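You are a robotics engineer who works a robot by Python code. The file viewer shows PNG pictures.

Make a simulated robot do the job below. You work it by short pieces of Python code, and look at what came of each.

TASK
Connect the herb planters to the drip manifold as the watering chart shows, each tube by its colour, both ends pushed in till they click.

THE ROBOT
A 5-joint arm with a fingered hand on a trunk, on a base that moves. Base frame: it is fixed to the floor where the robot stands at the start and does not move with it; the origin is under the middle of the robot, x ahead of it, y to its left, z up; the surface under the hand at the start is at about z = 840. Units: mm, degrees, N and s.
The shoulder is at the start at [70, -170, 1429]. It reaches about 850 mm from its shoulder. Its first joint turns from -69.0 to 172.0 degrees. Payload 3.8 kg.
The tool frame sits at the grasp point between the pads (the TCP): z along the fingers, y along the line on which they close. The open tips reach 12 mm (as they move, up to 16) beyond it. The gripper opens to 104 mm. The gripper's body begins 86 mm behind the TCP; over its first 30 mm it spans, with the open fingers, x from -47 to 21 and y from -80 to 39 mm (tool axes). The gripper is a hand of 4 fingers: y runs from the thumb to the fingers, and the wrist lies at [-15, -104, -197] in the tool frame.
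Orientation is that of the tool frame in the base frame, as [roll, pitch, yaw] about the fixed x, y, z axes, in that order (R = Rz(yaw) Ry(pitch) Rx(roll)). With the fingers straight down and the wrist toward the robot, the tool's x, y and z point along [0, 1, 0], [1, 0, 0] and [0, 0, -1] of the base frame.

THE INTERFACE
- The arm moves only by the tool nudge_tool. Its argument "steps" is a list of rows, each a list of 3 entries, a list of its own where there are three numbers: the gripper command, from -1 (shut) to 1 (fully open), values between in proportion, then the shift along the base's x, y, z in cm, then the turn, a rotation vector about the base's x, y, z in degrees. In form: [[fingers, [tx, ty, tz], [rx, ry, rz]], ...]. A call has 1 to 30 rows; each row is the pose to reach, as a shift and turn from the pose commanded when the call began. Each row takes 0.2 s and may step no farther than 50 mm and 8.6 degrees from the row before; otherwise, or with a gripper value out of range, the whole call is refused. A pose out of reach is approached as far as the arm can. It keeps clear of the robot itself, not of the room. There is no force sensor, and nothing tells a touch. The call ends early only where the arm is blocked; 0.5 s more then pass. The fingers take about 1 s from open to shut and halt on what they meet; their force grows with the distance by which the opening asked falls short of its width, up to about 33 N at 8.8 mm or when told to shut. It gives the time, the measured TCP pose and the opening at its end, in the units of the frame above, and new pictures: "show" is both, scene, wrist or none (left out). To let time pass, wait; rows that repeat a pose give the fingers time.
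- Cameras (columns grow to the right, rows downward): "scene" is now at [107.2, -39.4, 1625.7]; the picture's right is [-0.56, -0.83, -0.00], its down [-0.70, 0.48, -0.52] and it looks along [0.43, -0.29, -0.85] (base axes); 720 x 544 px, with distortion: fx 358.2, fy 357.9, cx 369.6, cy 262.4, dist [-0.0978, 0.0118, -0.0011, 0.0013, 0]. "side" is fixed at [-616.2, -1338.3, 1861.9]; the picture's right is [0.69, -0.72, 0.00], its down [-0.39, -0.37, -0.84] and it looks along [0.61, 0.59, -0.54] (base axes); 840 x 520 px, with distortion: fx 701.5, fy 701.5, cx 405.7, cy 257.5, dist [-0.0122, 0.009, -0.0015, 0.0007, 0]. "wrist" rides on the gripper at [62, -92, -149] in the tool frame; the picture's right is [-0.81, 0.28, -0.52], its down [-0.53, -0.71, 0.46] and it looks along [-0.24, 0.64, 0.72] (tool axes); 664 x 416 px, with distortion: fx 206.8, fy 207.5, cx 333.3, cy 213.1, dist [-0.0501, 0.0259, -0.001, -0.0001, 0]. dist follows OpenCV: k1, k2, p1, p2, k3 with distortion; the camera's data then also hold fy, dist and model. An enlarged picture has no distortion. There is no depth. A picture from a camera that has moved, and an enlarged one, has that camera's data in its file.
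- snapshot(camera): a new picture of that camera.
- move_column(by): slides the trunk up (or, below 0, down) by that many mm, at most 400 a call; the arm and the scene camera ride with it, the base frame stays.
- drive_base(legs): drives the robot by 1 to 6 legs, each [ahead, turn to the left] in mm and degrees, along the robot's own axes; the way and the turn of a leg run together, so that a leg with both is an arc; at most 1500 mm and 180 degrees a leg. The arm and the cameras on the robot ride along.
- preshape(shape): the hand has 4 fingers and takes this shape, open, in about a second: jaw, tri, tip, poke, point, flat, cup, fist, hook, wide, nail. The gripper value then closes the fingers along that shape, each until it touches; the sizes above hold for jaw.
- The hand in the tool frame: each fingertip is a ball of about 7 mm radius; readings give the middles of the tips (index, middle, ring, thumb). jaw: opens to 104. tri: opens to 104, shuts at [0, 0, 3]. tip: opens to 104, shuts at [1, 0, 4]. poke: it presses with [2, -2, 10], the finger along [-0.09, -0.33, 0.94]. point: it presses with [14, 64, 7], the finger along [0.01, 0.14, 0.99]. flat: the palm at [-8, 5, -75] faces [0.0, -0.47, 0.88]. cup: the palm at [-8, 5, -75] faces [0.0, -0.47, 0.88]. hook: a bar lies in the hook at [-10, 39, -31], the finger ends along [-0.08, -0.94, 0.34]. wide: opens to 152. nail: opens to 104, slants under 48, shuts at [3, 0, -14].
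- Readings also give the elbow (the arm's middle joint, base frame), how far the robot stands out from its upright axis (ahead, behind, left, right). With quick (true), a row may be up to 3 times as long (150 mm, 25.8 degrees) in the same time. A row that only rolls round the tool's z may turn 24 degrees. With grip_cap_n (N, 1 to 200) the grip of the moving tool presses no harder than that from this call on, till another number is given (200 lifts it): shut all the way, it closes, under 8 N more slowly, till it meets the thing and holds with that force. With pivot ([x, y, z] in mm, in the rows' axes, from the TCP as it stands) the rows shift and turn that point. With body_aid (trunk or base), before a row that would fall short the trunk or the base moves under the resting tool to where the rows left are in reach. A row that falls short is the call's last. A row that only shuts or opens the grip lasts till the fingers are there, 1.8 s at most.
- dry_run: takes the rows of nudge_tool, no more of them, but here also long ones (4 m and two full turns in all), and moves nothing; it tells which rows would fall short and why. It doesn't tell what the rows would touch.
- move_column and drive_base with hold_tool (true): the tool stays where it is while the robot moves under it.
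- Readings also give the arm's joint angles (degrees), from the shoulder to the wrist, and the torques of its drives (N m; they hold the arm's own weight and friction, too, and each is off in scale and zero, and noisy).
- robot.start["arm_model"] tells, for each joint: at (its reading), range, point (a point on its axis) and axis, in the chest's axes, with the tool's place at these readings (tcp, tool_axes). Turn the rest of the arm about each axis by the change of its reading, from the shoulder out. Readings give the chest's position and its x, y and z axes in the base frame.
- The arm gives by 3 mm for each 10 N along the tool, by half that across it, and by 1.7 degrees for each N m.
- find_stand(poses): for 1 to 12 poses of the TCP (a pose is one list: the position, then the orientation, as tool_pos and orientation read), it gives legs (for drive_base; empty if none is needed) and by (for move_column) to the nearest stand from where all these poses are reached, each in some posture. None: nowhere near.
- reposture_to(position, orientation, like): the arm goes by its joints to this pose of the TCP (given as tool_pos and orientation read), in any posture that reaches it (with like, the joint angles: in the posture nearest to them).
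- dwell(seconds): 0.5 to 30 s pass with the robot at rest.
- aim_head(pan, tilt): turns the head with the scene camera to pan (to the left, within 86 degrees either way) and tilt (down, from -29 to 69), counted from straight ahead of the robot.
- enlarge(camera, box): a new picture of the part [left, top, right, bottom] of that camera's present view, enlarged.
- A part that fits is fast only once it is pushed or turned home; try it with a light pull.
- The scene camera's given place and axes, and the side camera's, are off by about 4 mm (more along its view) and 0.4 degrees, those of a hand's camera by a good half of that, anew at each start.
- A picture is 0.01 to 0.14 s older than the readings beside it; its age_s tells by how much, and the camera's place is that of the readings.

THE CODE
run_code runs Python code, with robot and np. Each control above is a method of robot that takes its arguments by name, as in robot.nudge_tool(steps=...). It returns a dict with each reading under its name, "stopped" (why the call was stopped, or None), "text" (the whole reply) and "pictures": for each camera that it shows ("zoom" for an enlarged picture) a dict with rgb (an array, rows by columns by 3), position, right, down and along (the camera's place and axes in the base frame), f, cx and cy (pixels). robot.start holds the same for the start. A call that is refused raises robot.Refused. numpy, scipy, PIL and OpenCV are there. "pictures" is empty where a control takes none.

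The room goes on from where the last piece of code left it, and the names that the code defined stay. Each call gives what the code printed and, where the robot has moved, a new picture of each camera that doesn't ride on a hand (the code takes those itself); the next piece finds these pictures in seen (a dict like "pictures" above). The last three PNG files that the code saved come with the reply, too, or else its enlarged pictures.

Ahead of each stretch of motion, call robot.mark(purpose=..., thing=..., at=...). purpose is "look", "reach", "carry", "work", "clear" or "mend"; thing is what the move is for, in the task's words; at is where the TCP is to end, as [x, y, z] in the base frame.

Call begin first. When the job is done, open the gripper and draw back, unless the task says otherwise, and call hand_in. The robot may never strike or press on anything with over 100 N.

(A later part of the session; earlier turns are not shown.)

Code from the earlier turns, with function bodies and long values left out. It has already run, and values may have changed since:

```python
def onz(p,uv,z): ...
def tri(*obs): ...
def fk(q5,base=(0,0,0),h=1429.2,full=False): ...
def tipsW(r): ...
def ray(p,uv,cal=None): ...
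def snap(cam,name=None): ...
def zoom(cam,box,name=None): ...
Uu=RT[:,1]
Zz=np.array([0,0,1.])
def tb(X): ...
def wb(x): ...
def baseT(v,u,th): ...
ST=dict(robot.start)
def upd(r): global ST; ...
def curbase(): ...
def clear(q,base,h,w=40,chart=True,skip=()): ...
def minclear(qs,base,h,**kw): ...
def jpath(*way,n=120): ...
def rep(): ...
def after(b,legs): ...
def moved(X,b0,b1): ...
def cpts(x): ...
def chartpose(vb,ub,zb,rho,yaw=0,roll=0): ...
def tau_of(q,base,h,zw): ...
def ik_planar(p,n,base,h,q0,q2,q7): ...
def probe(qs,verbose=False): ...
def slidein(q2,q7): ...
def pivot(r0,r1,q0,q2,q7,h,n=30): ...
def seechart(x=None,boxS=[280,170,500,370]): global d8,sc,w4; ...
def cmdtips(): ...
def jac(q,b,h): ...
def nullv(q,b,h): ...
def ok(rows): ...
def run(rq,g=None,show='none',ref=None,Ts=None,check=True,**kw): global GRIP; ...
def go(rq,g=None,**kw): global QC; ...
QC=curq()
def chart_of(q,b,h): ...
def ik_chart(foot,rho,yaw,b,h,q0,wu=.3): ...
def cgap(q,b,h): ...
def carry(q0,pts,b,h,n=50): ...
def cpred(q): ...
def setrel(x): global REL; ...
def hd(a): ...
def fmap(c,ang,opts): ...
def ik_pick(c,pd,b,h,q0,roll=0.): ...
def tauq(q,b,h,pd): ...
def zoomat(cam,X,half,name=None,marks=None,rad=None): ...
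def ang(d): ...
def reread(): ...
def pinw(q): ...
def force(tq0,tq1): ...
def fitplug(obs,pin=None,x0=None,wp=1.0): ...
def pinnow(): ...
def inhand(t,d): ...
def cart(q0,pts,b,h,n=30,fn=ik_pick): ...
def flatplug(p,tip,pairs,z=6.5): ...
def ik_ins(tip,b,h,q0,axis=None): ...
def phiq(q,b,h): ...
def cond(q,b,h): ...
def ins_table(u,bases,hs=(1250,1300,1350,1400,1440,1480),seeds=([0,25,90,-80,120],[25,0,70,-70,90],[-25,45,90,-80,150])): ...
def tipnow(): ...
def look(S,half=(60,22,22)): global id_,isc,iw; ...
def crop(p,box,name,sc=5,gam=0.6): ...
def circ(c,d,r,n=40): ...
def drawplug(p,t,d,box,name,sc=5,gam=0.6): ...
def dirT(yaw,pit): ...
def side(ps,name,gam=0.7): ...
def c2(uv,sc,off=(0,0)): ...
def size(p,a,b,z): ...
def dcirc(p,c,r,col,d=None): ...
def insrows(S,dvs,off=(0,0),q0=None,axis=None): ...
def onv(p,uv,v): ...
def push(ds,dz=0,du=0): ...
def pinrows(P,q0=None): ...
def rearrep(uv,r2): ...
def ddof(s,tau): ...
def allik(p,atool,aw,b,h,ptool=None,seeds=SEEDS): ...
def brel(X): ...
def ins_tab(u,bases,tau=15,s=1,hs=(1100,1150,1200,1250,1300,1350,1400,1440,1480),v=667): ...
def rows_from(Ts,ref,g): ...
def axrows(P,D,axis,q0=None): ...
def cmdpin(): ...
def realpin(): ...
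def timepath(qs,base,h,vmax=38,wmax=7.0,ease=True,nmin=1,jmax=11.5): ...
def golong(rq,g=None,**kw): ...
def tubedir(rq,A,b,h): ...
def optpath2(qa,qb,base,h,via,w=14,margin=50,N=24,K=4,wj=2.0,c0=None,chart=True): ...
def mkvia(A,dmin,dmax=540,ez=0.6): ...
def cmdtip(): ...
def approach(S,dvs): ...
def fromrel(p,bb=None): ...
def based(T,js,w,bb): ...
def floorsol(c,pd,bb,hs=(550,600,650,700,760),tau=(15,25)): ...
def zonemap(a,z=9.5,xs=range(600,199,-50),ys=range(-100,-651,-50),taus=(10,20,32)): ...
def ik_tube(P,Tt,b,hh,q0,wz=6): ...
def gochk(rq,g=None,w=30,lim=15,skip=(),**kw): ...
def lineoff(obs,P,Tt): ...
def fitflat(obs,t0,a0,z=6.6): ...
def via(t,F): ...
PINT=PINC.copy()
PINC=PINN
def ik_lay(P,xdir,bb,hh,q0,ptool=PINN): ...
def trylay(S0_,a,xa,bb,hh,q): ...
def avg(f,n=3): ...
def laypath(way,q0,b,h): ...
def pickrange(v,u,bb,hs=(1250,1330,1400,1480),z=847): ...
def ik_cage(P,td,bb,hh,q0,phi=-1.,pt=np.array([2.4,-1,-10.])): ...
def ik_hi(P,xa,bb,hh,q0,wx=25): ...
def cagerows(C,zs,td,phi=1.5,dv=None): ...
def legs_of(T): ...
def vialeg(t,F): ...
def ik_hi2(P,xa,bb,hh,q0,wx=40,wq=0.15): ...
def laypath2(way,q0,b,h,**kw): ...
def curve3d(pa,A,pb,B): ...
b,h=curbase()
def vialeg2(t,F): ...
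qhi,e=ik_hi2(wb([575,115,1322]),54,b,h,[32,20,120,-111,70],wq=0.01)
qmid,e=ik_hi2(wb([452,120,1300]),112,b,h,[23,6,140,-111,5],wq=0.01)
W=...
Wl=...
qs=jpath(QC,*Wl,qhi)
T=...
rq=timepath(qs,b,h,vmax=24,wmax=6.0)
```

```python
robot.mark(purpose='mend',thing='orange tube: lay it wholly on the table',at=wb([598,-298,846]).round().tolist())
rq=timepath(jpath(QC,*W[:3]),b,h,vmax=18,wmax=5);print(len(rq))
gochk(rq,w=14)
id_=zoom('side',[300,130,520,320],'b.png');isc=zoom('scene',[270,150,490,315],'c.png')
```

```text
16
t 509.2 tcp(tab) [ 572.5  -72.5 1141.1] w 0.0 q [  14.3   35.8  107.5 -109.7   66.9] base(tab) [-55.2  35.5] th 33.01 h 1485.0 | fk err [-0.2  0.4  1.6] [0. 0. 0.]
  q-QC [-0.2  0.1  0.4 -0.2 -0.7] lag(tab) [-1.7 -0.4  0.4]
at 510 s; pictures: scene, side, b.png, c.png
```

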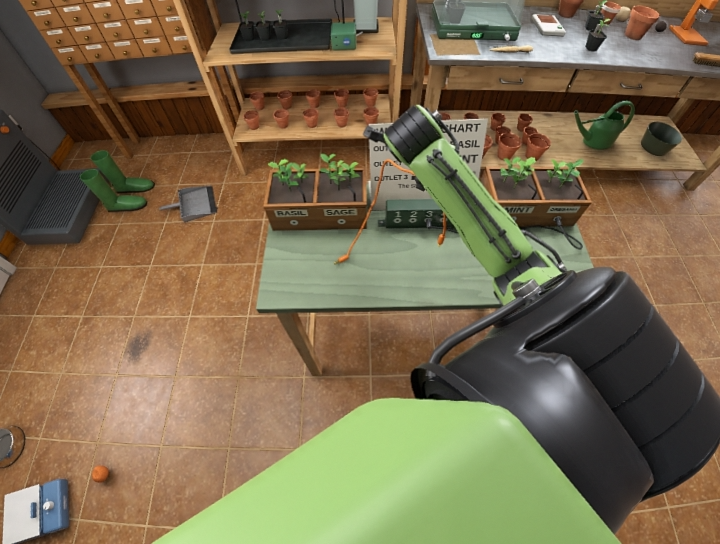

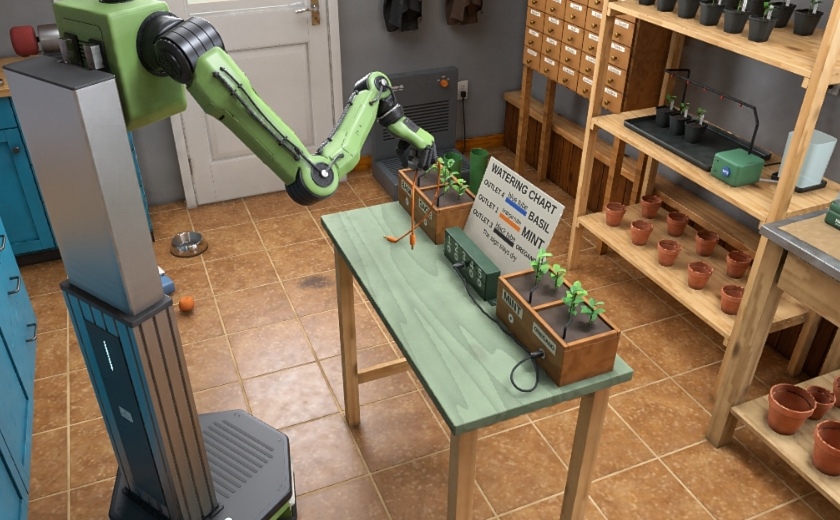

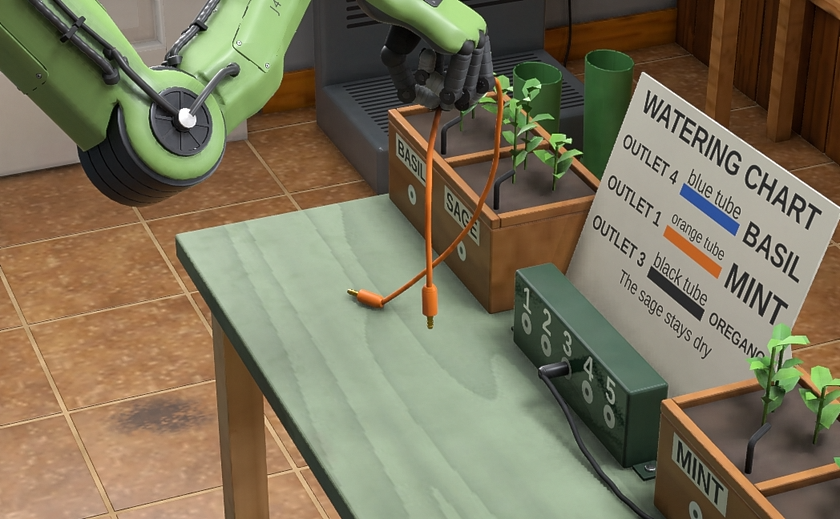

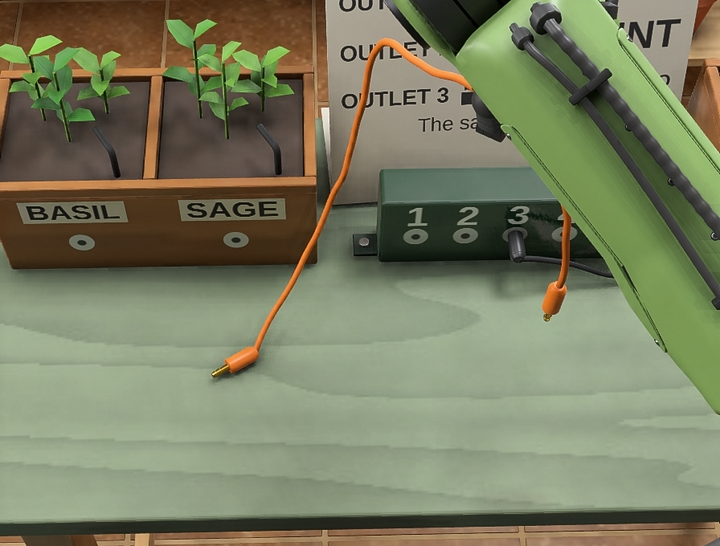

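```python
print('F tip',tb(onz(isc,(212,377),846.6)).round(),'rear',tb(onz(isc,(257,351),846.6)).round(),'| side',tb(onz(id_,(347,291),846.6)).round())
C3=curve3d(isc,[(460,80),(420,65),(385,42),(368,70),(355,130),(342,180),(305,255),(275,312),(258,348)],id_,[(470,95),(490,85),(498,80),(500,110),(497,160),(484,200),(460,240),(425,272),(385,302)])
print(C3.round());print('P',tb(realpin()).round(),'R tip',tb(tri((isc,(546,320)),(id_,(431,329)))[0]).round())
```

```text
F tip [562. 146. 847.] rear [588. 108. 847.] | side [562. 146. 847.]
[[ 642.  -46. 1106.]
 [ 655.  -19. 1108.]
 [ 662.    6. 1124.]
 [ 672.   16. 1088.]
 [ 672.   24. 1027.]
 [ 662.   34.  981.]
 [ 637.   65.  916.]
 [ 609.   92.  874.]
 [ 589.  107.  848.]]
P [ 573.  -70. 1156.] R tip [ 544. -119.  954.]
at 510 s; pictures: none, as the robot has not moved
```

```python
W=laypath2([(578,-160,1105,50),(582,-235,1045,52)],QC,b,h)
rq=timepath(jpath(QC,*W),b,h,vmax=18,wmax=5);print(len(rq))
gochk(rq,w=14)
id_=zoom('side',[330,170,550,360],'b.png');isc=zoom('scene',[300,160,540,320],'c.png')
```

```text
[   9.   42.   96. -103.   64.] [ 578. -160. 1105.] tube dir 48 [-0.2  0.  -1. ] (241, 10) (176, 6)
[  4.  44.  83. -89.  62.] [ 582. -235. 1045.] tube dir 50 [-0.3  0.1 -0.9] (182, 10) (101, 6)
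13
t 513.7 tcp(tab) [ 577.6 -241.7 1034. ] w 0.0 q [  3.6  44.5  83.5 -89.8  62.1] base(tab) [-53.5  34.8] th 33.00 h 1483.9 | fk err [ 1.  -0.5 -0.1] [-0.  -0.1  0. ]
  q-QC [-0.3  0.2  0.5 -0.3 -0.3] lag(tab) [-1.6 -0.4  1.1]
at 515 s; pictures: scene, side, b.png, c.png
```

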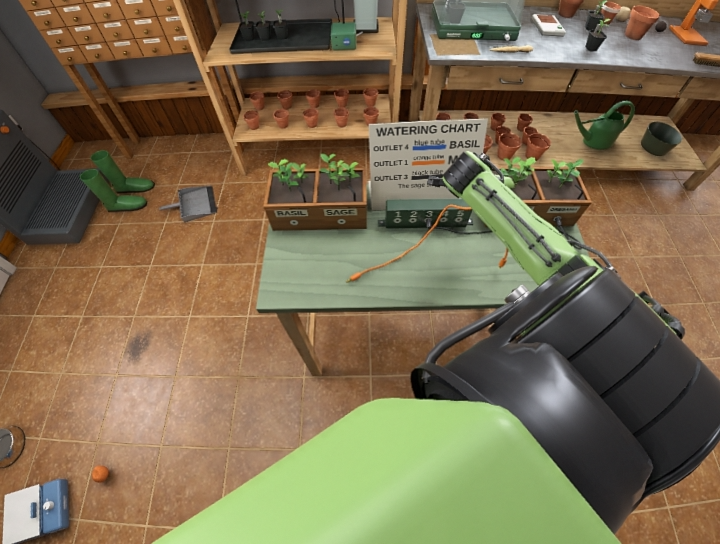

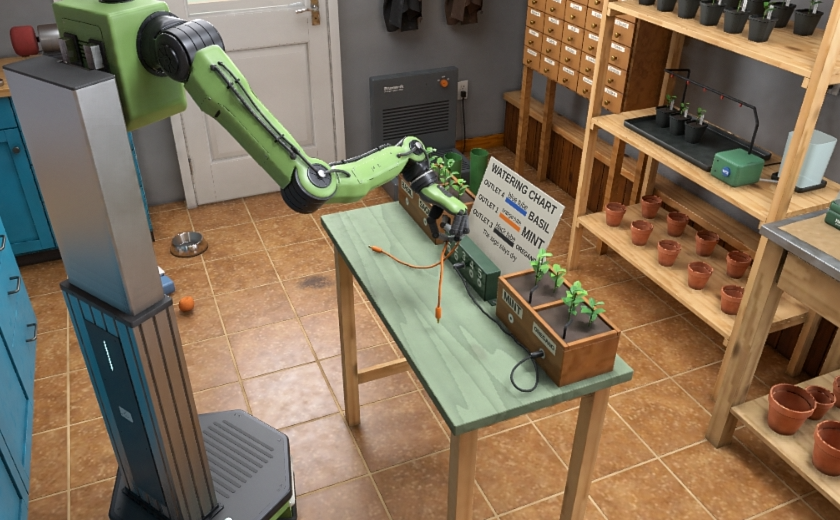

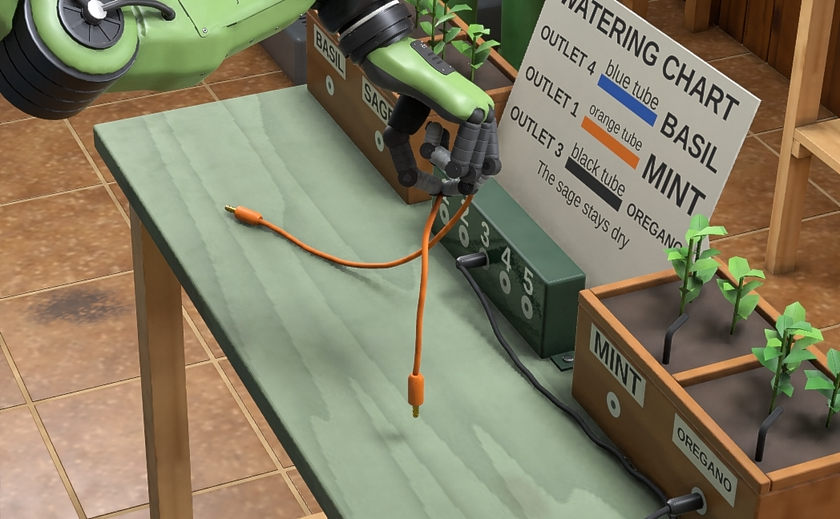

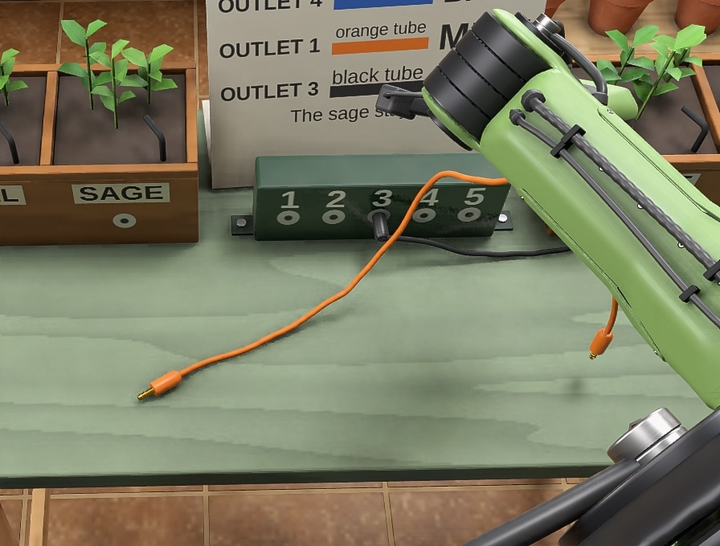

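```python
print('F tip',tb(onz(isc,(138,399),846.6)).round(),'rear',tb(onz(isc,(181,375),846.6)).round(),'| side',tb(onz(id_,(225,208),846.6)).round())
C3=curve3d(isc,[(505,181),(470,178),(442,174),(420,195),(400,230),(370,265),(345,292),(300,322),(250,347),(200,366)],id_,[(472,190),(468,203),(445,232),(420,254),(385,266),(345,263),(305,247),(280,231),(262,222)])
print(C3.round());print('P',tb(realpin()).round(),'R tip',tb(tri((isc,(592,357)),(id_,(416,417)))[0]).round())
```

```text
F tip [505. 113. 847.] rear [529.  73. 847.] | side [506. 112. 847.]
[[ 621. -203. 1002.]
 [ 635. -178.  990.]
 [ 648. -157.  982.]
 [ 647. -143.  955.]
 [ 633. -128.  922.]
 [ 618. -104.  889.]
 [ 602.  -81.  869.]
 [ 581.  -39.  851.]
 [ 559.    9.  844.]
 [ 538.   56.  847.]]
P [ 581. -235. 1047.] R tip [ 530. -300.  864.]
at 515 s; pictures: none, as the robot has not moved
```

```python
b,h=curbase()
W=laypath2([(596,-280,1030,46),(606,-320,1008,44)],QC,b,h)
rq=timepath(jpath(QC,*W),b,h,vmax=18,wmax=5);print(len(rq))
gochk(rq,w=14)
id_=zoom('side',[350,190,570,380],'b.png');isc=zoom('scene',[320,170,560,330],'c.png');iw=snap('wrist','a.png')
```

```text
[  7.  45.  71. -84.  63.] [ 596. -280. 1030.] tube dir 45 [-0.3  0.1 -0.9] (167, 10) (67, 6)
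[ 11.  46.  58. -76.  63.] [ 606. -320. 1008.] tube dir 42 [-0.3  0.1 -0.9] (145, 10) (54, 6)
8
t 518.6 tcp(tab) [ 599.6 -326.9  995.9] w 0.0 q [ 10.2  45.8  59.  -75.8  62.1] base(tab) [-53.4  34.9] th 33.00 h 1483.9 | fk err [ 1.1 -0.2  0.4] [-0.  -0.1 -0.1]
  q-QC [-0.5  0.1  0.7 -0.3 -0.6] lag(tab) [-1.4 -0.6  1. ]
at 520 s; pictures: scene, side, b.png, c.png, a.png
```

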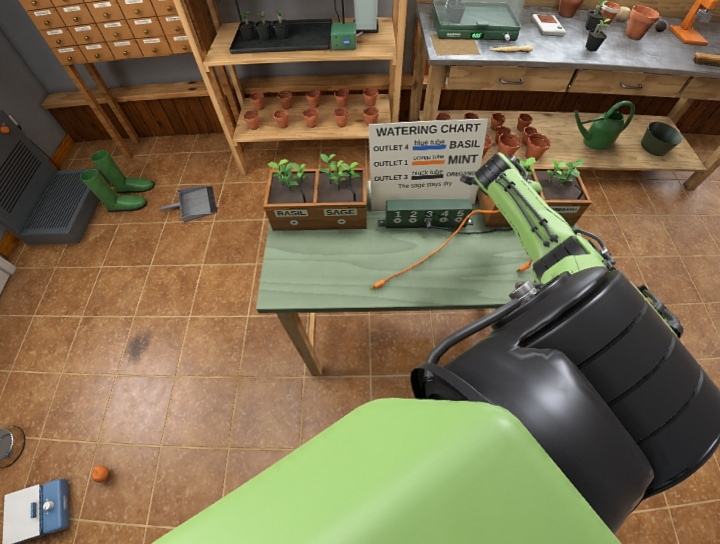

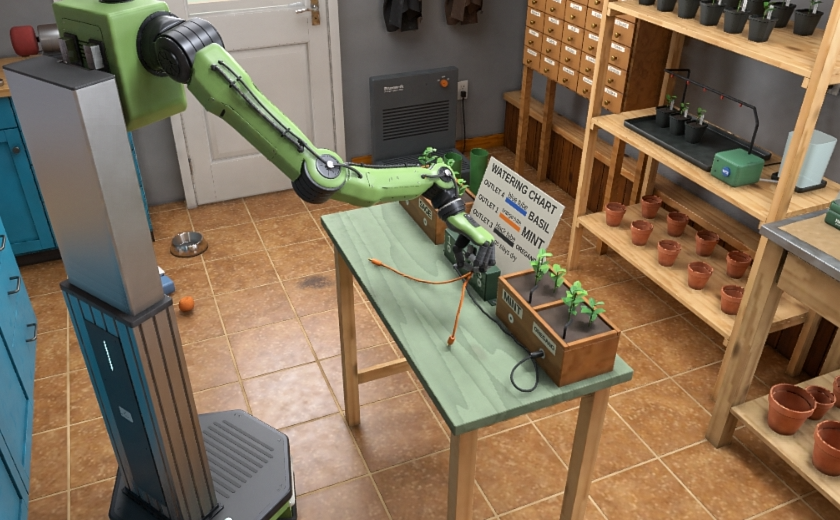

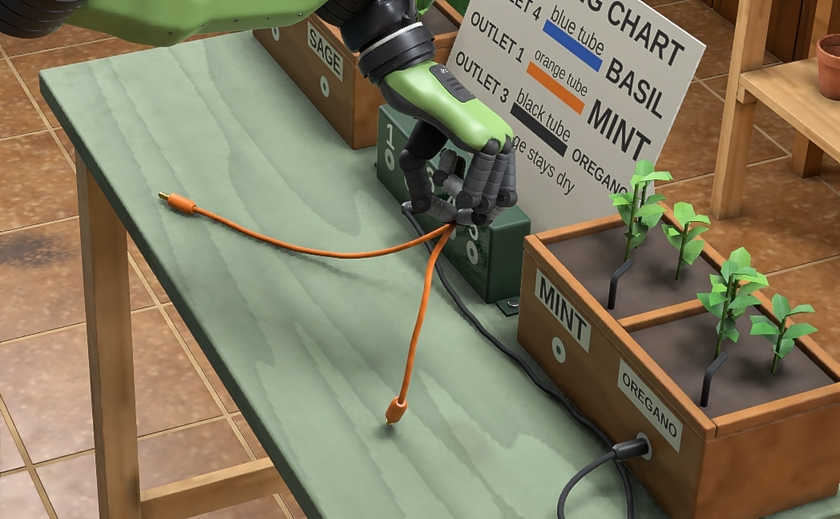

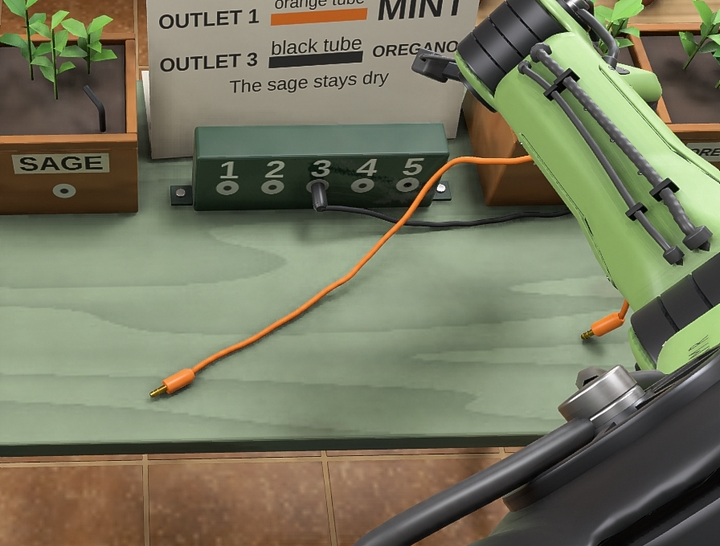

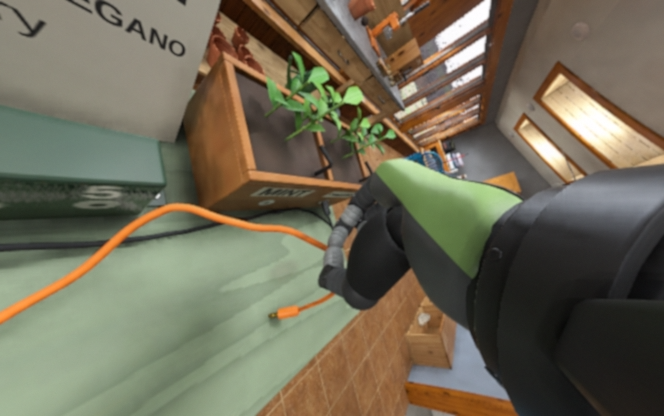

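```python
print('F tip',tb(onz(isc,(151,395),846.6)).round(),'rear',tb(onz(isc,(193,373),846.6)).round(),'| side',tb(onz(id_,(159,195),846.6)).round())
C3=curve3d(isc,[(530,158),(495,160),(457,160),(435,180),(410,210),(380,248),(350,278),(300,312),(250,342),(210,362)],id_,[(462,218),(445,228),(420,241),(385,250),(345,255),(305,251),(260,237),(225,221),(195,209)])
print(C3.round());print('P',tb(realpin()).round(),'R tip',tb(tri((isc,(582,337)),(id_,(389,424)))[0]).round(),'rear',tb(tri((isc,(622,318)),(id_,(401,401)))[0]).round())
```

```text
F tip [477.  47. 847.] rear [498.   8. 847.] | side [469.  43. 847.]
[[ 629. -285.  979.]
 [ 642. -262.  961.]
 [ 657. -236.  942.]
 [ 653. -219.  924.]
 [ 637. -199.  900.]
 [ 610. -171.  878.]
 [ 588. -143.  861.]
 [ 563.  -96.  843.]
 [ 534.  -47.  838.]
 [ 514.   -9.  837.]]
P [ 604. -321. 1009.] R tip [ 530. -356.  840.] rear [ 528. -378.  879.]
at 520 s; pictures: none, as the robot has not moved
```

```python
W=laypath2([(600,-326,1012,26),(590,-335,1014,10)],QC,b,h,wq=0.05)
rq=timepath(jpath(QC,*W),b,h,vmax=18,wmax=5);print(len(rq))
gochk(rq,w=14)
id_=zoom('side',[350,190,570,380],'b.png');isc=zoom('scene',[320,170,560,330],'c.png');iw=snap('wrist','a.png')
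```

```text
[ 18.  45.  50. -82.  73.] [ 600. -326. 1012.] tube dir 25 [-0.3  0.1 -0.9] (148, 10) (67, 5)
[ 24.  45.  41. -87.  82.] [ 590. -335. 1014.] tube dir 9 [-0.3  0.  -1. ] (150, 10) (83, 5)
9
t 522.4 tcp(tab) [ 581.7 -337.  1001.4] w 0.0 q [ 24.2  44.7  40.5 -86.5  81.6] base(tab) [-53.4  35. ] th 33.01 h 1483.9 | fk err [ 1.  -1.4 -1. ] [-0.  -0.   0.2]
  q-QC [ 0.   0.  -0.2  0.  -0.8] lag(tab) [-1.2 -0.6 -0.2]
at 523 s; pictures: scene, side, b.png, c.png, a.png
```

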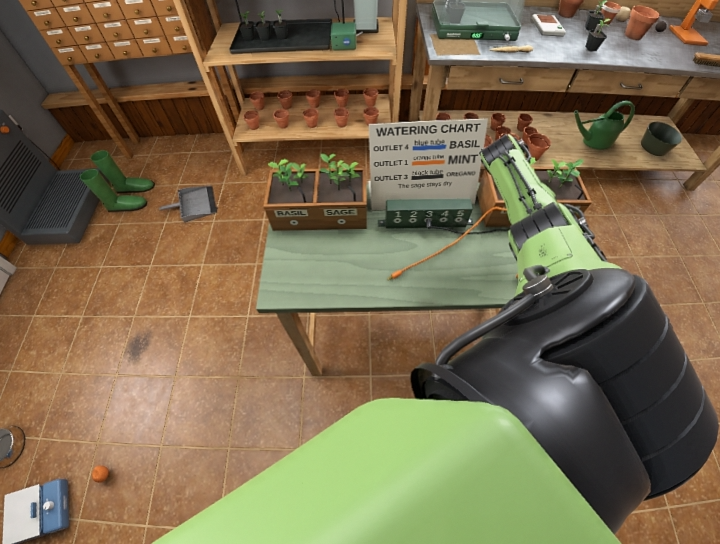

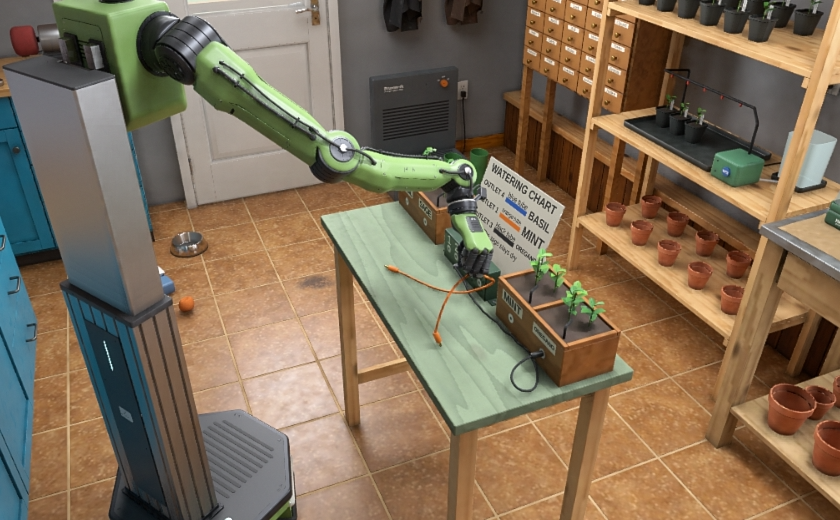

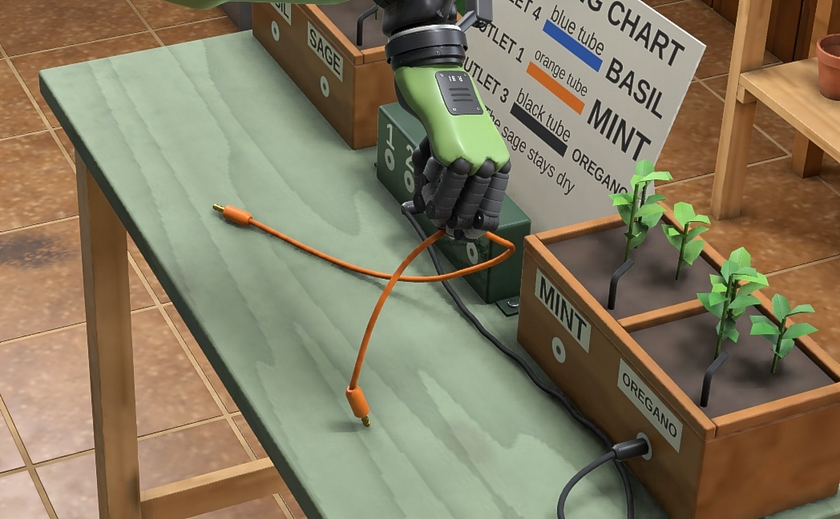

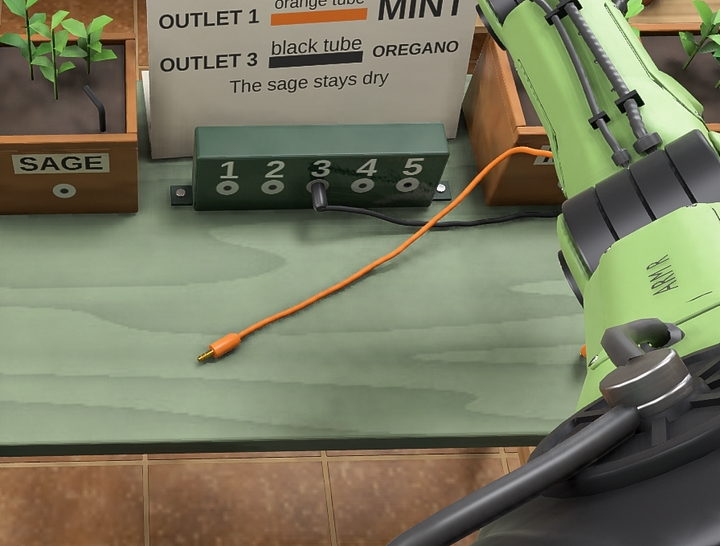

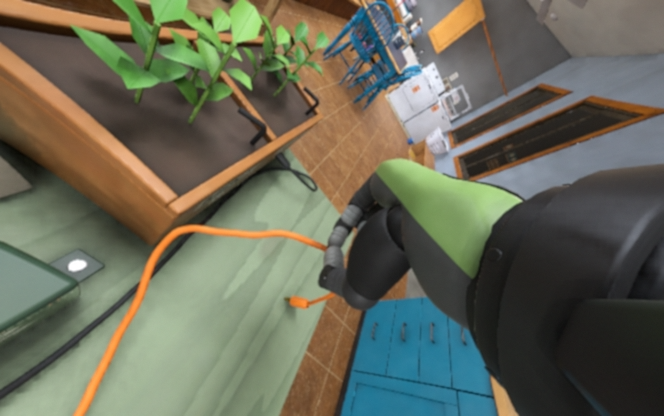

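```python
print('F tip',tb(onz(isc,(198,360),846.6)).round(),'rear',tb(onz(isc,(240,337),846.6)).round(),'| side',tb(onz(id_,(213,206),846.6)).round())
C3=curve3d(isc,[(550,154),(515,151),(490,168),(460,198),(425,228),(385,259),(340,286),(290,311),(255,328)],id_,[(487,234),(505,243),(514,248),(500,260),(465,271),(425,279),(385,276),(335,261),(290,240),(252,221)])
print(C3.round());print('P',tb(realpin()).round(),'R tip',tb(tri((iw,(286,299)),(id_,(368,427)))[0]).round(),'rear',tb(tri((iw,(307,304)),(id_,(352,391)))[0]).round())
```

```text
F tip [511.   3. 847.] rear [535. -37. 847.] | side [510.   3. 847.]
[[ 644. -309.  969.]
 [ 669. -291.  944.]
 [ 671. -276.  916.]
 [ 654. -250.  894.]
 [ 637. -220.  871.]
 [ 613. -181.  854.]
 [ 589. -136.  845.]
 [ 564.  -86.  843.]
 [ 545.  -52.  845.]]
P [ 588. -335. 1015.] R tip [ 512. -351.  838.] rear [ 499. -348.  878.]
at 523 s; pictures: none, as the robot has not moved
```

```python
PINC_save=PINC.copy()
def hangopts(v,u,z,bb,hs=(1250,1300,1350,1400,1450),taus=(25,)):
    bq=baseT(*bb);o=[]
    for hh in hs:
      for ta in taus:
        for q in allik(wb([v,u,z]),ddof(1,ta),-Zz,bq,hh,ptool=PINT,seeds=([-43,30,80,37,-52],[-50,50,100,30,-30],[-30,10,70,40,-70])):
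            T=fk(q,bq,hh);c=clear(q,bq,hh,w=24)
            if q[0]>-63 and q[1]>1: o.append('   h%d tau%d q %s approach %.0f tab %s leg %s'%(hh,ta,q.round().astype(int),ang(T[:3,2]),c['table'],c['legR'][0]))
    print(bb,(v,u,z));print('\n'.join(o))
for bb in [(-53,35,33),(-53,35,17),(0,90,20),(30,110,20)]:
    for u in (-340,-400):
        hangopts(408,u,825,bb)
```

```text
(-53, 35, 33) (408, -340, 825)
   h1250 tau25 q [-49  62  44  90 -36] approach 33 tab (10, 10) leg 102
   h1300 tau25 q [-43  55  42  81 -35] approach 22 tab (14, 10) leg 122
   h1350 tau25 q [-36  47  38  74 -36] approach 11 tab (17, 10) leg 133
   h1400 tau25 q [-27  40  28  72 -37] approach -1 tab (21, 10) leg 141
(-53, 35, 33) (408, -400, 825)
   h1250 tau25 q [-41  58  26  96 -31] approach 22 tab (13, 10) leg 81
   h1300 tau25 q [-35  52  24  89 -31] approach 12 tab (17, 10) leg 84
(-53, 35, 17) (408, -340, 825)
   h1250 tau25 q [-43  67  70  61 -29] approach 17 tab (15, 10) leg 127
   h1300 tau25 q [-39  57  71  48 -31] approach 4 tab (19, 10) leg 140
   h1350 tau25 q [-33  47  69  40 -34] approach -9 tab (19, 7) leg 142
   h1400 tau25 q [-26  37  60  38 -39] approach -18 tab (15, 7) leg 143
   h1450 tau25 q [-16  30  44  42 -43] approach -25 tab (13, 7) leg 145
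(-53, 35, 17) (408, -400, 825)
   h1250 tau25 q [-40  66  58  67 -26] approach 12 tab (17, 10) leg 84
   h1300 tau25 q [-36  57  59  57 -28] approach -0 tab (20, 10) leg 85
   h1350 tau25 q [-30  48  56  49 -31] approach -11 tab (18, 7) leg 87
   h1400 tau25 q [-22  40  47  46 -35] approach -21 tab (14, 7) leg 89
   h1450 tau25 q [ -9  32  27  50 -40] approach -30 tab (11, 7) leg 92
(0, 90, 20) (408, -340, 825)
   h1250 tau25 q [-48  65  53  81 -34] approach 22 tab (13, 10) leg 122
   h1300 tau25 q [-43  57  53  71 -34] approach 10 tab (17, 10) leg 133
   h1350 tau25 q [-37  48  50  64 -35] approach -1 tab (21, 10) leg 141
   h1400 tau25 q [-29  40  42  60 -37] approach -12 tab (17, 7) leg 142
   h1450 tau25 q [-16  33  22  63 -41] approach -23 tab (14, 7) leg 144
(0, 90, 20) (408, -400, 825)
   h1250 tau25 q [-41  62  39  86 -29] approach 13 tab (16, 10) leg 84
   h1300 tau25 q [-36  55  38  77 -30] approach 2 tab (20, 10) leg 85
   h1350 tau25 q [-30  48  34  71 -31] approach -8 tab (19, 7) leg 87
   h1400 tau25 q [-20  40  22  68 -34] approach -20 tab (15, 7) leg 89
(30, 110, 20) (408, -340, 825)
   h1250 tau25 q [-49  64  48  86 -36] approach 22 tab (13, 10) leg 122
   h1300 tau25 q [-44  56  48  77 -35] approach 11 tab (17, 10) leg 133
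   h1350 tau25 q [-38  48  44  70 -36] approach -1 tab (21, 10) leg 141
   h1400 tau25 q [-29  40  35  67 -38] approach -12 tab (17, 7) leg 142
(30, 110, 20) (408, -400, 825)
   h1250 tau25 q [-41  60  33  92 -31] approach 11 tab (17, 10) leg 84
   h1300 tau25 q [-36  53  31  83 -31] approach 1 tab (20, 10) leg 85
   h1350 tau25 q [-29  47  26  77 -32] approach -10 tab (18, 7) leg 87
at 523 s; pictures: none, as the robot has not moved
```

```python
W=laypath2([(572,-358,1003,12)],QC,b,h,wq=0.05)
gochk(timepath(jpath(QC,*W),b,h,vmax=16,wmax=5),w=14)
upd(robot.move_column(by=-85));rep()
id_=zoom('side',[350,220,570,410],'b.png');isc=zoom('scene',[330,160,570,320],'c.png');iw=snap('wrist','a.png')
```

```text
[ 23.  45.  37. -84.  79.] [ 572. -358. 1003.] tube dir 10 [-0.3  0.  -0.9] (140, 10) (77, 4)
t 523.7 tcp(tab) [ 562.2 -360.4  990.2] w 0.0 q [ 23.3  45.4  36.8 -84.3  77.9] base(tab) [-53.5  35. ] th 33.01 h 1483.9 | fk err [ 1.8 -1.5  0.3] [-0.   0.   0.1]
  q-QC [-0.2  0.   0.2 -0.1 -0.7] lag(tab) [-1.  -0.4  0.4]
t 525.4 tcp(tab) [ 562.6 -361.1  906.5] w 0.0 q [ 23.2  45.4  37.1 -84.7  78. ] base(tab) [-55.3  35.3] th 33.00 h 1399.6 | fk err [-0.1  1.   0.4] [-0.   0.  -0.1]
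at 526 s; pictures: scene, side, b.png, c.png, a.png
```

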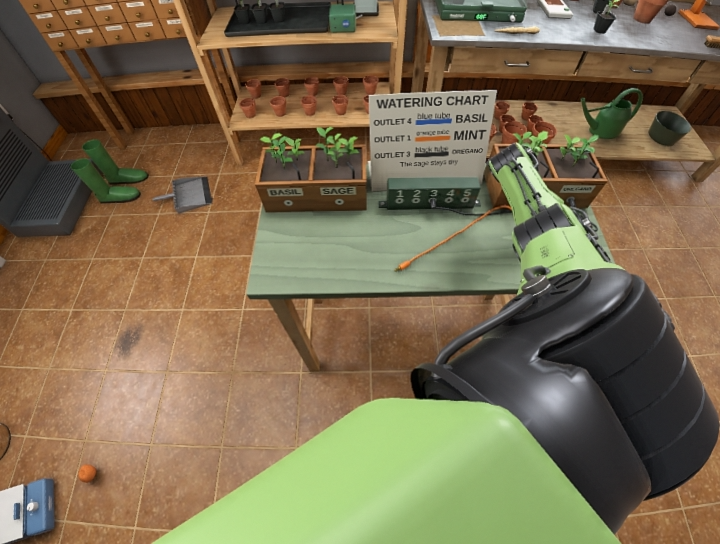

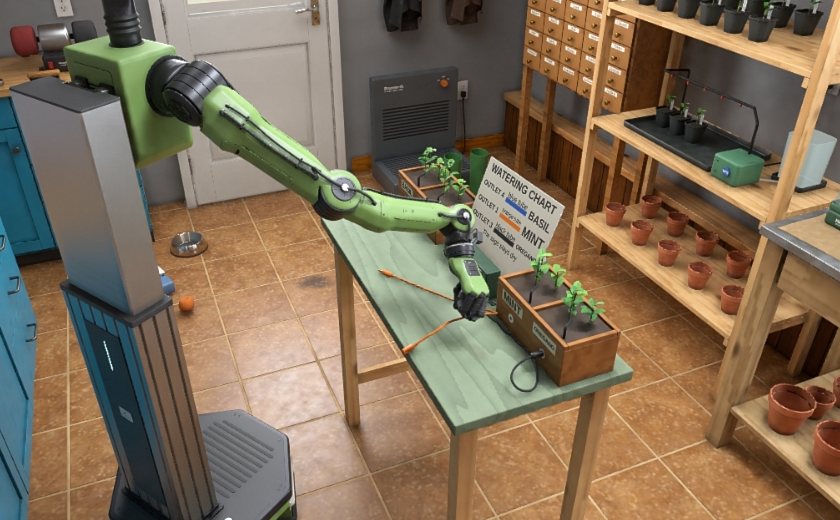

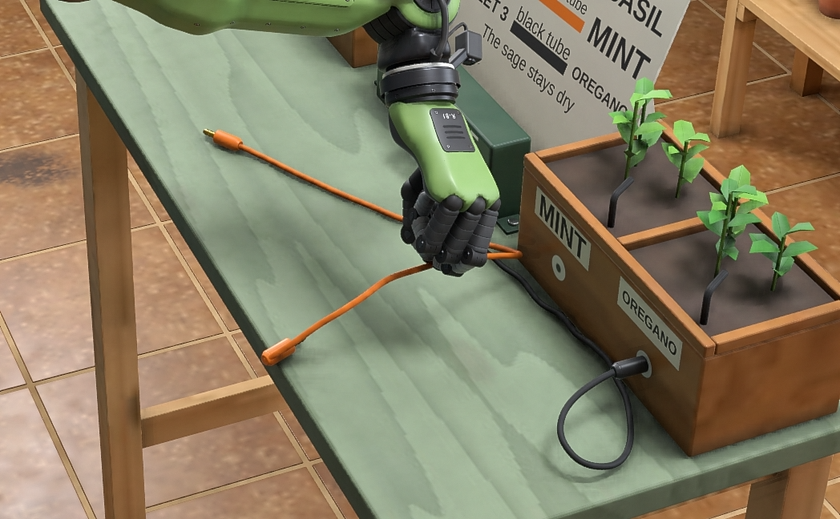

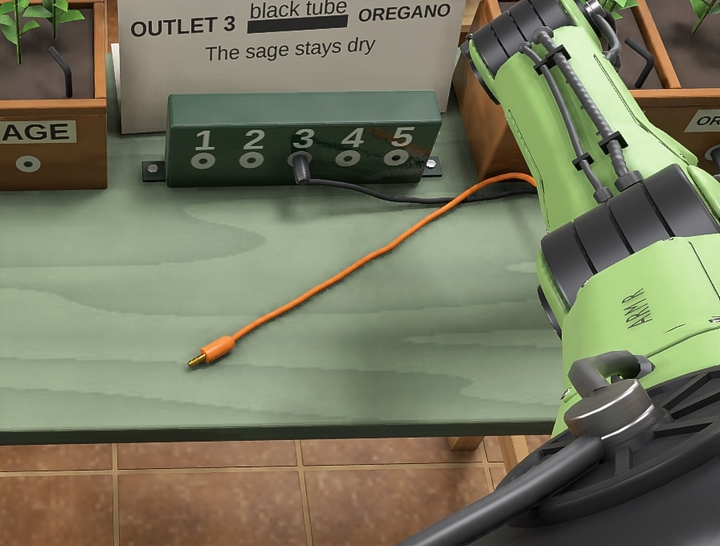

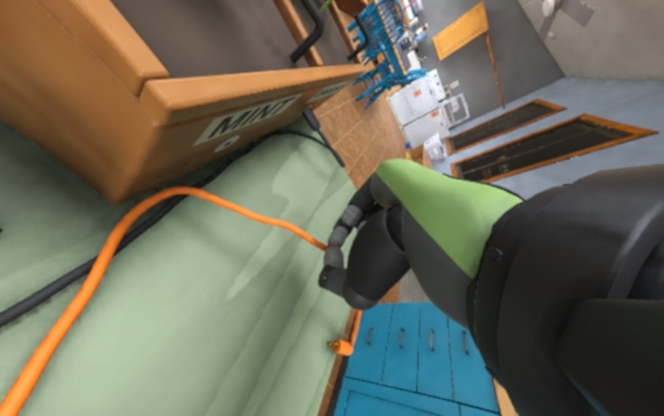

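```python
b,h=curbase()
print('F tip',tb(onz(isc,(188,366),846.6)).round(),'R rear',tb(onz(id_,(264,358),846.6)).round())
W=laypath2([(548,-376,892,12),(528,-388,868,12)],QC,b,h,wq=0.03)
gochk(timepath(jpath(QC,*W),b,h,vmax=14,wmax=4),w=14,skip=('table',))
id_=zoom('side',[350,220,570,410],'b.png');isc=zoom('scene',[330,160,570,320],'c.png');iw=snap('wrist','a.png')
```

```text
F tip [487.  -9. 847.] R rear [ 423. -343.  847.]
[ 22.  45.  32. -79.  79.] [ 548. -376.  892.] tube dir 10 [-0.3  0.1 -0.9] (29, 10) (41, 4)
[ 18.  44.  32. -76.  82.] [ 528. -388.  868.] tube dir 11 [-0.3  0.1 -0.9] (5, 10) (48, 4)
t 528.2 tcp(tab) [ 520.2 -392.5  855. ] w 0.0 q [ 17.6  44.1  31.6 -75.8  80.8] base(tab) [-55.   35.1] th 33.01 h 1399.5 | fk err [-0.5 -0.3  1. ] [-0.1  0.1 -0.2]
  q-QC [ 0.1  0.1 -0.3 -0.2 -0.9] lag(tab) [-1.9 -1.6  0.8]
at 529 s; pictures: scene, side, b.png, c.png, a.png
```

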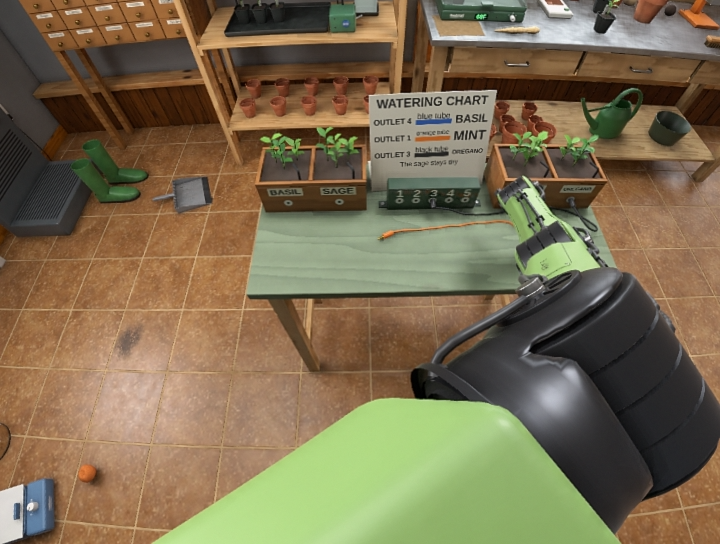

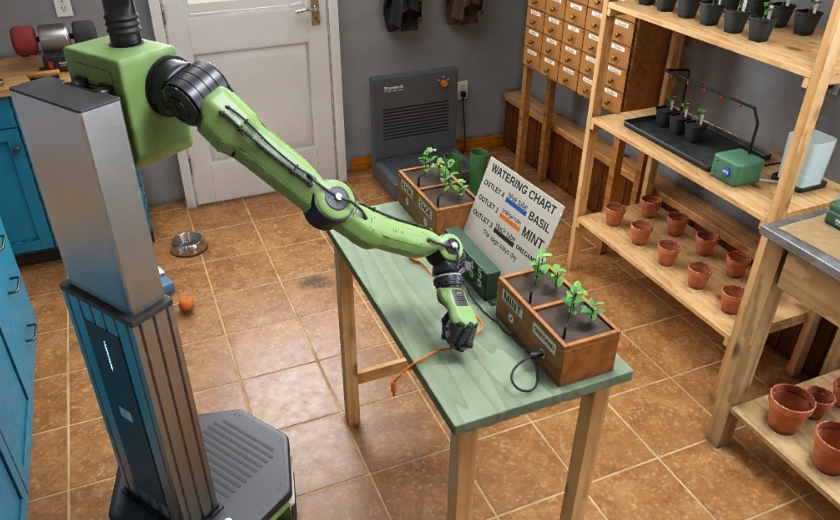

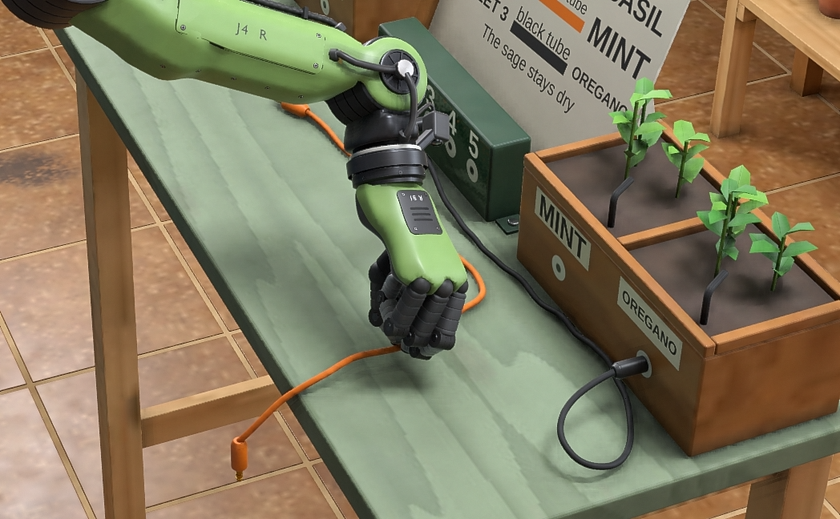

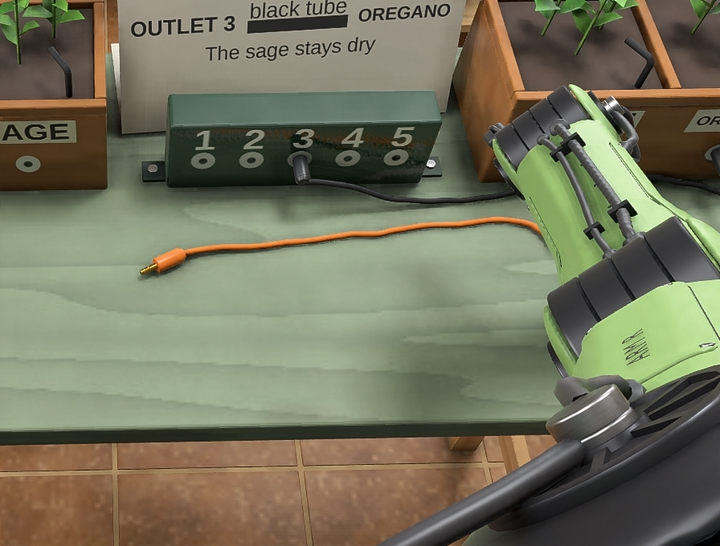

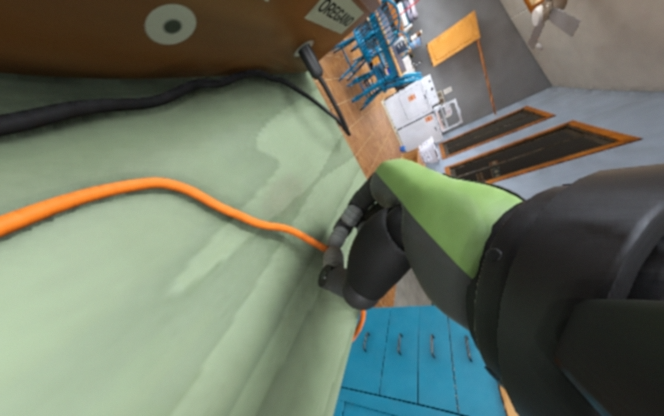

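```python
print('F tip',tb(onz(isc,(140,272),846.6)).round(),'rear',tb(onz(isc,(186,252),846.6)).round())
print('arm',[tb(onz(isc,uv,843)).round().tolist() for uv in [(260,244),(380,234),(450,225),(500,219),(535,227)]])
print('black',[tb(onz(isc,uv,843)).round().tolist() for uv in [(350,188),(420,200),(500,194)]],[tb(onz(iw,uv,843)).round().tolist() for uv in [(5,125),(100,106),(240,75)]])
print('wrist view of middle',[tb(onz(iw,uv,843)).round().tolist() for uv in [(5,222),(100,192),(160,183),(210,203),(260,224)]])
print('edge crossing',tb(onz(id_,(283,398),843)).round())
def onu(p,uv,u):
    o,v=ray(p,uv);return o+v*((u-o@Uu)/(v@Uu))
for u in (-380,-390,-400):print(u,'rear',tb(onu(id_,(239,440),u)).round(),'tip',tb(onu(id_,(239,483),u)).round())
print('P',tb(realpin()).round())
```

```text
F tip [584.  28. 847.] rear [605. -14. 847.]
arm [[615.0, -82.0, 843.0], [623.0, -192.0, 843.0], [632.0, -257.0, 843.0], [638.0, -305.0, 843.0], [628.0, -334.0, 843.0]]
black [[678.0, -172.0, 843.0], [662.0, -235.0, 843.0], [667.0, -311.0, 843.0]] [[665.0, -309.0, 843.0], [669.0, -335.0, 843.0], [681.0, -438.0, 843.0]]
wrist view of middle [[637.0, -289.0, 843.0], [637.0, -311.0, 843.0], [631.0, -331.0, 843.0], [610.0, -344.0, 843.0], [580.0, -362.0, 843.0]]
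edge crossing [ 419. -391.  843.]
-380 rear [ 385. -380.  801.] tip [ 384. -380.  754.]
-390 rear [ 381. -390.  811.] tip [ 381. -390.  764.]
-400 rear [ 378. -400.  821.] tip [ 377. -400.  774.]
P [ 527. -389.  868.]
at 529 s; pictures: none, as the robot has not moved
```

```python
W=laypath2([(540,-384,863,15),(551,-380,857,18)],QC,b,h,wq=0.03)
gochk(timepath(jpath(QC,*W),b,h,vmax=10,wmax=4),w=14,skip=('table',))
id_=zoom('side',[350,220,570,410],'b.png');isc=zoom('scene',[330,160,570,320],'c.png');iw=snap('wrist','a.png')
print(tb(tipsW(ST))[[0,3]].round(1))
```

```text
[ 17.  44.  32. -72.  81.] [ 540. -384.  863.] tube dir 14 [-0.3  0.1 -0.9] (-1, 10) (48, 4)
[ 17.  43.  32. -68.  81.] [ 551. -380.  857.] tube dir 17 [-0.3  0.1 -1. ] (-7, 10) (50, 4)
t 530.1 tcp(tab) [ 546.5 -385.8  843.7] w 0.0 q [ 16.8  43.5  32.3 -67.7  80.3] base(tab) [-54.8  35.2] th 33.00 h 1399.5 | fk err [-0.1  1.6  0.4] [ 0.1 -0.  -0.1]
  q-QC [-0.3  0.1  0.4 -0.  -0.5] lag(tab) [-0.4 -0.9  0.4]
[[ 554.2 -387.2  854.8]
 [ 548.3 -373.6  856.5]]
at 530 s; pictures: scene, side, b.png, c.png, a.png
```

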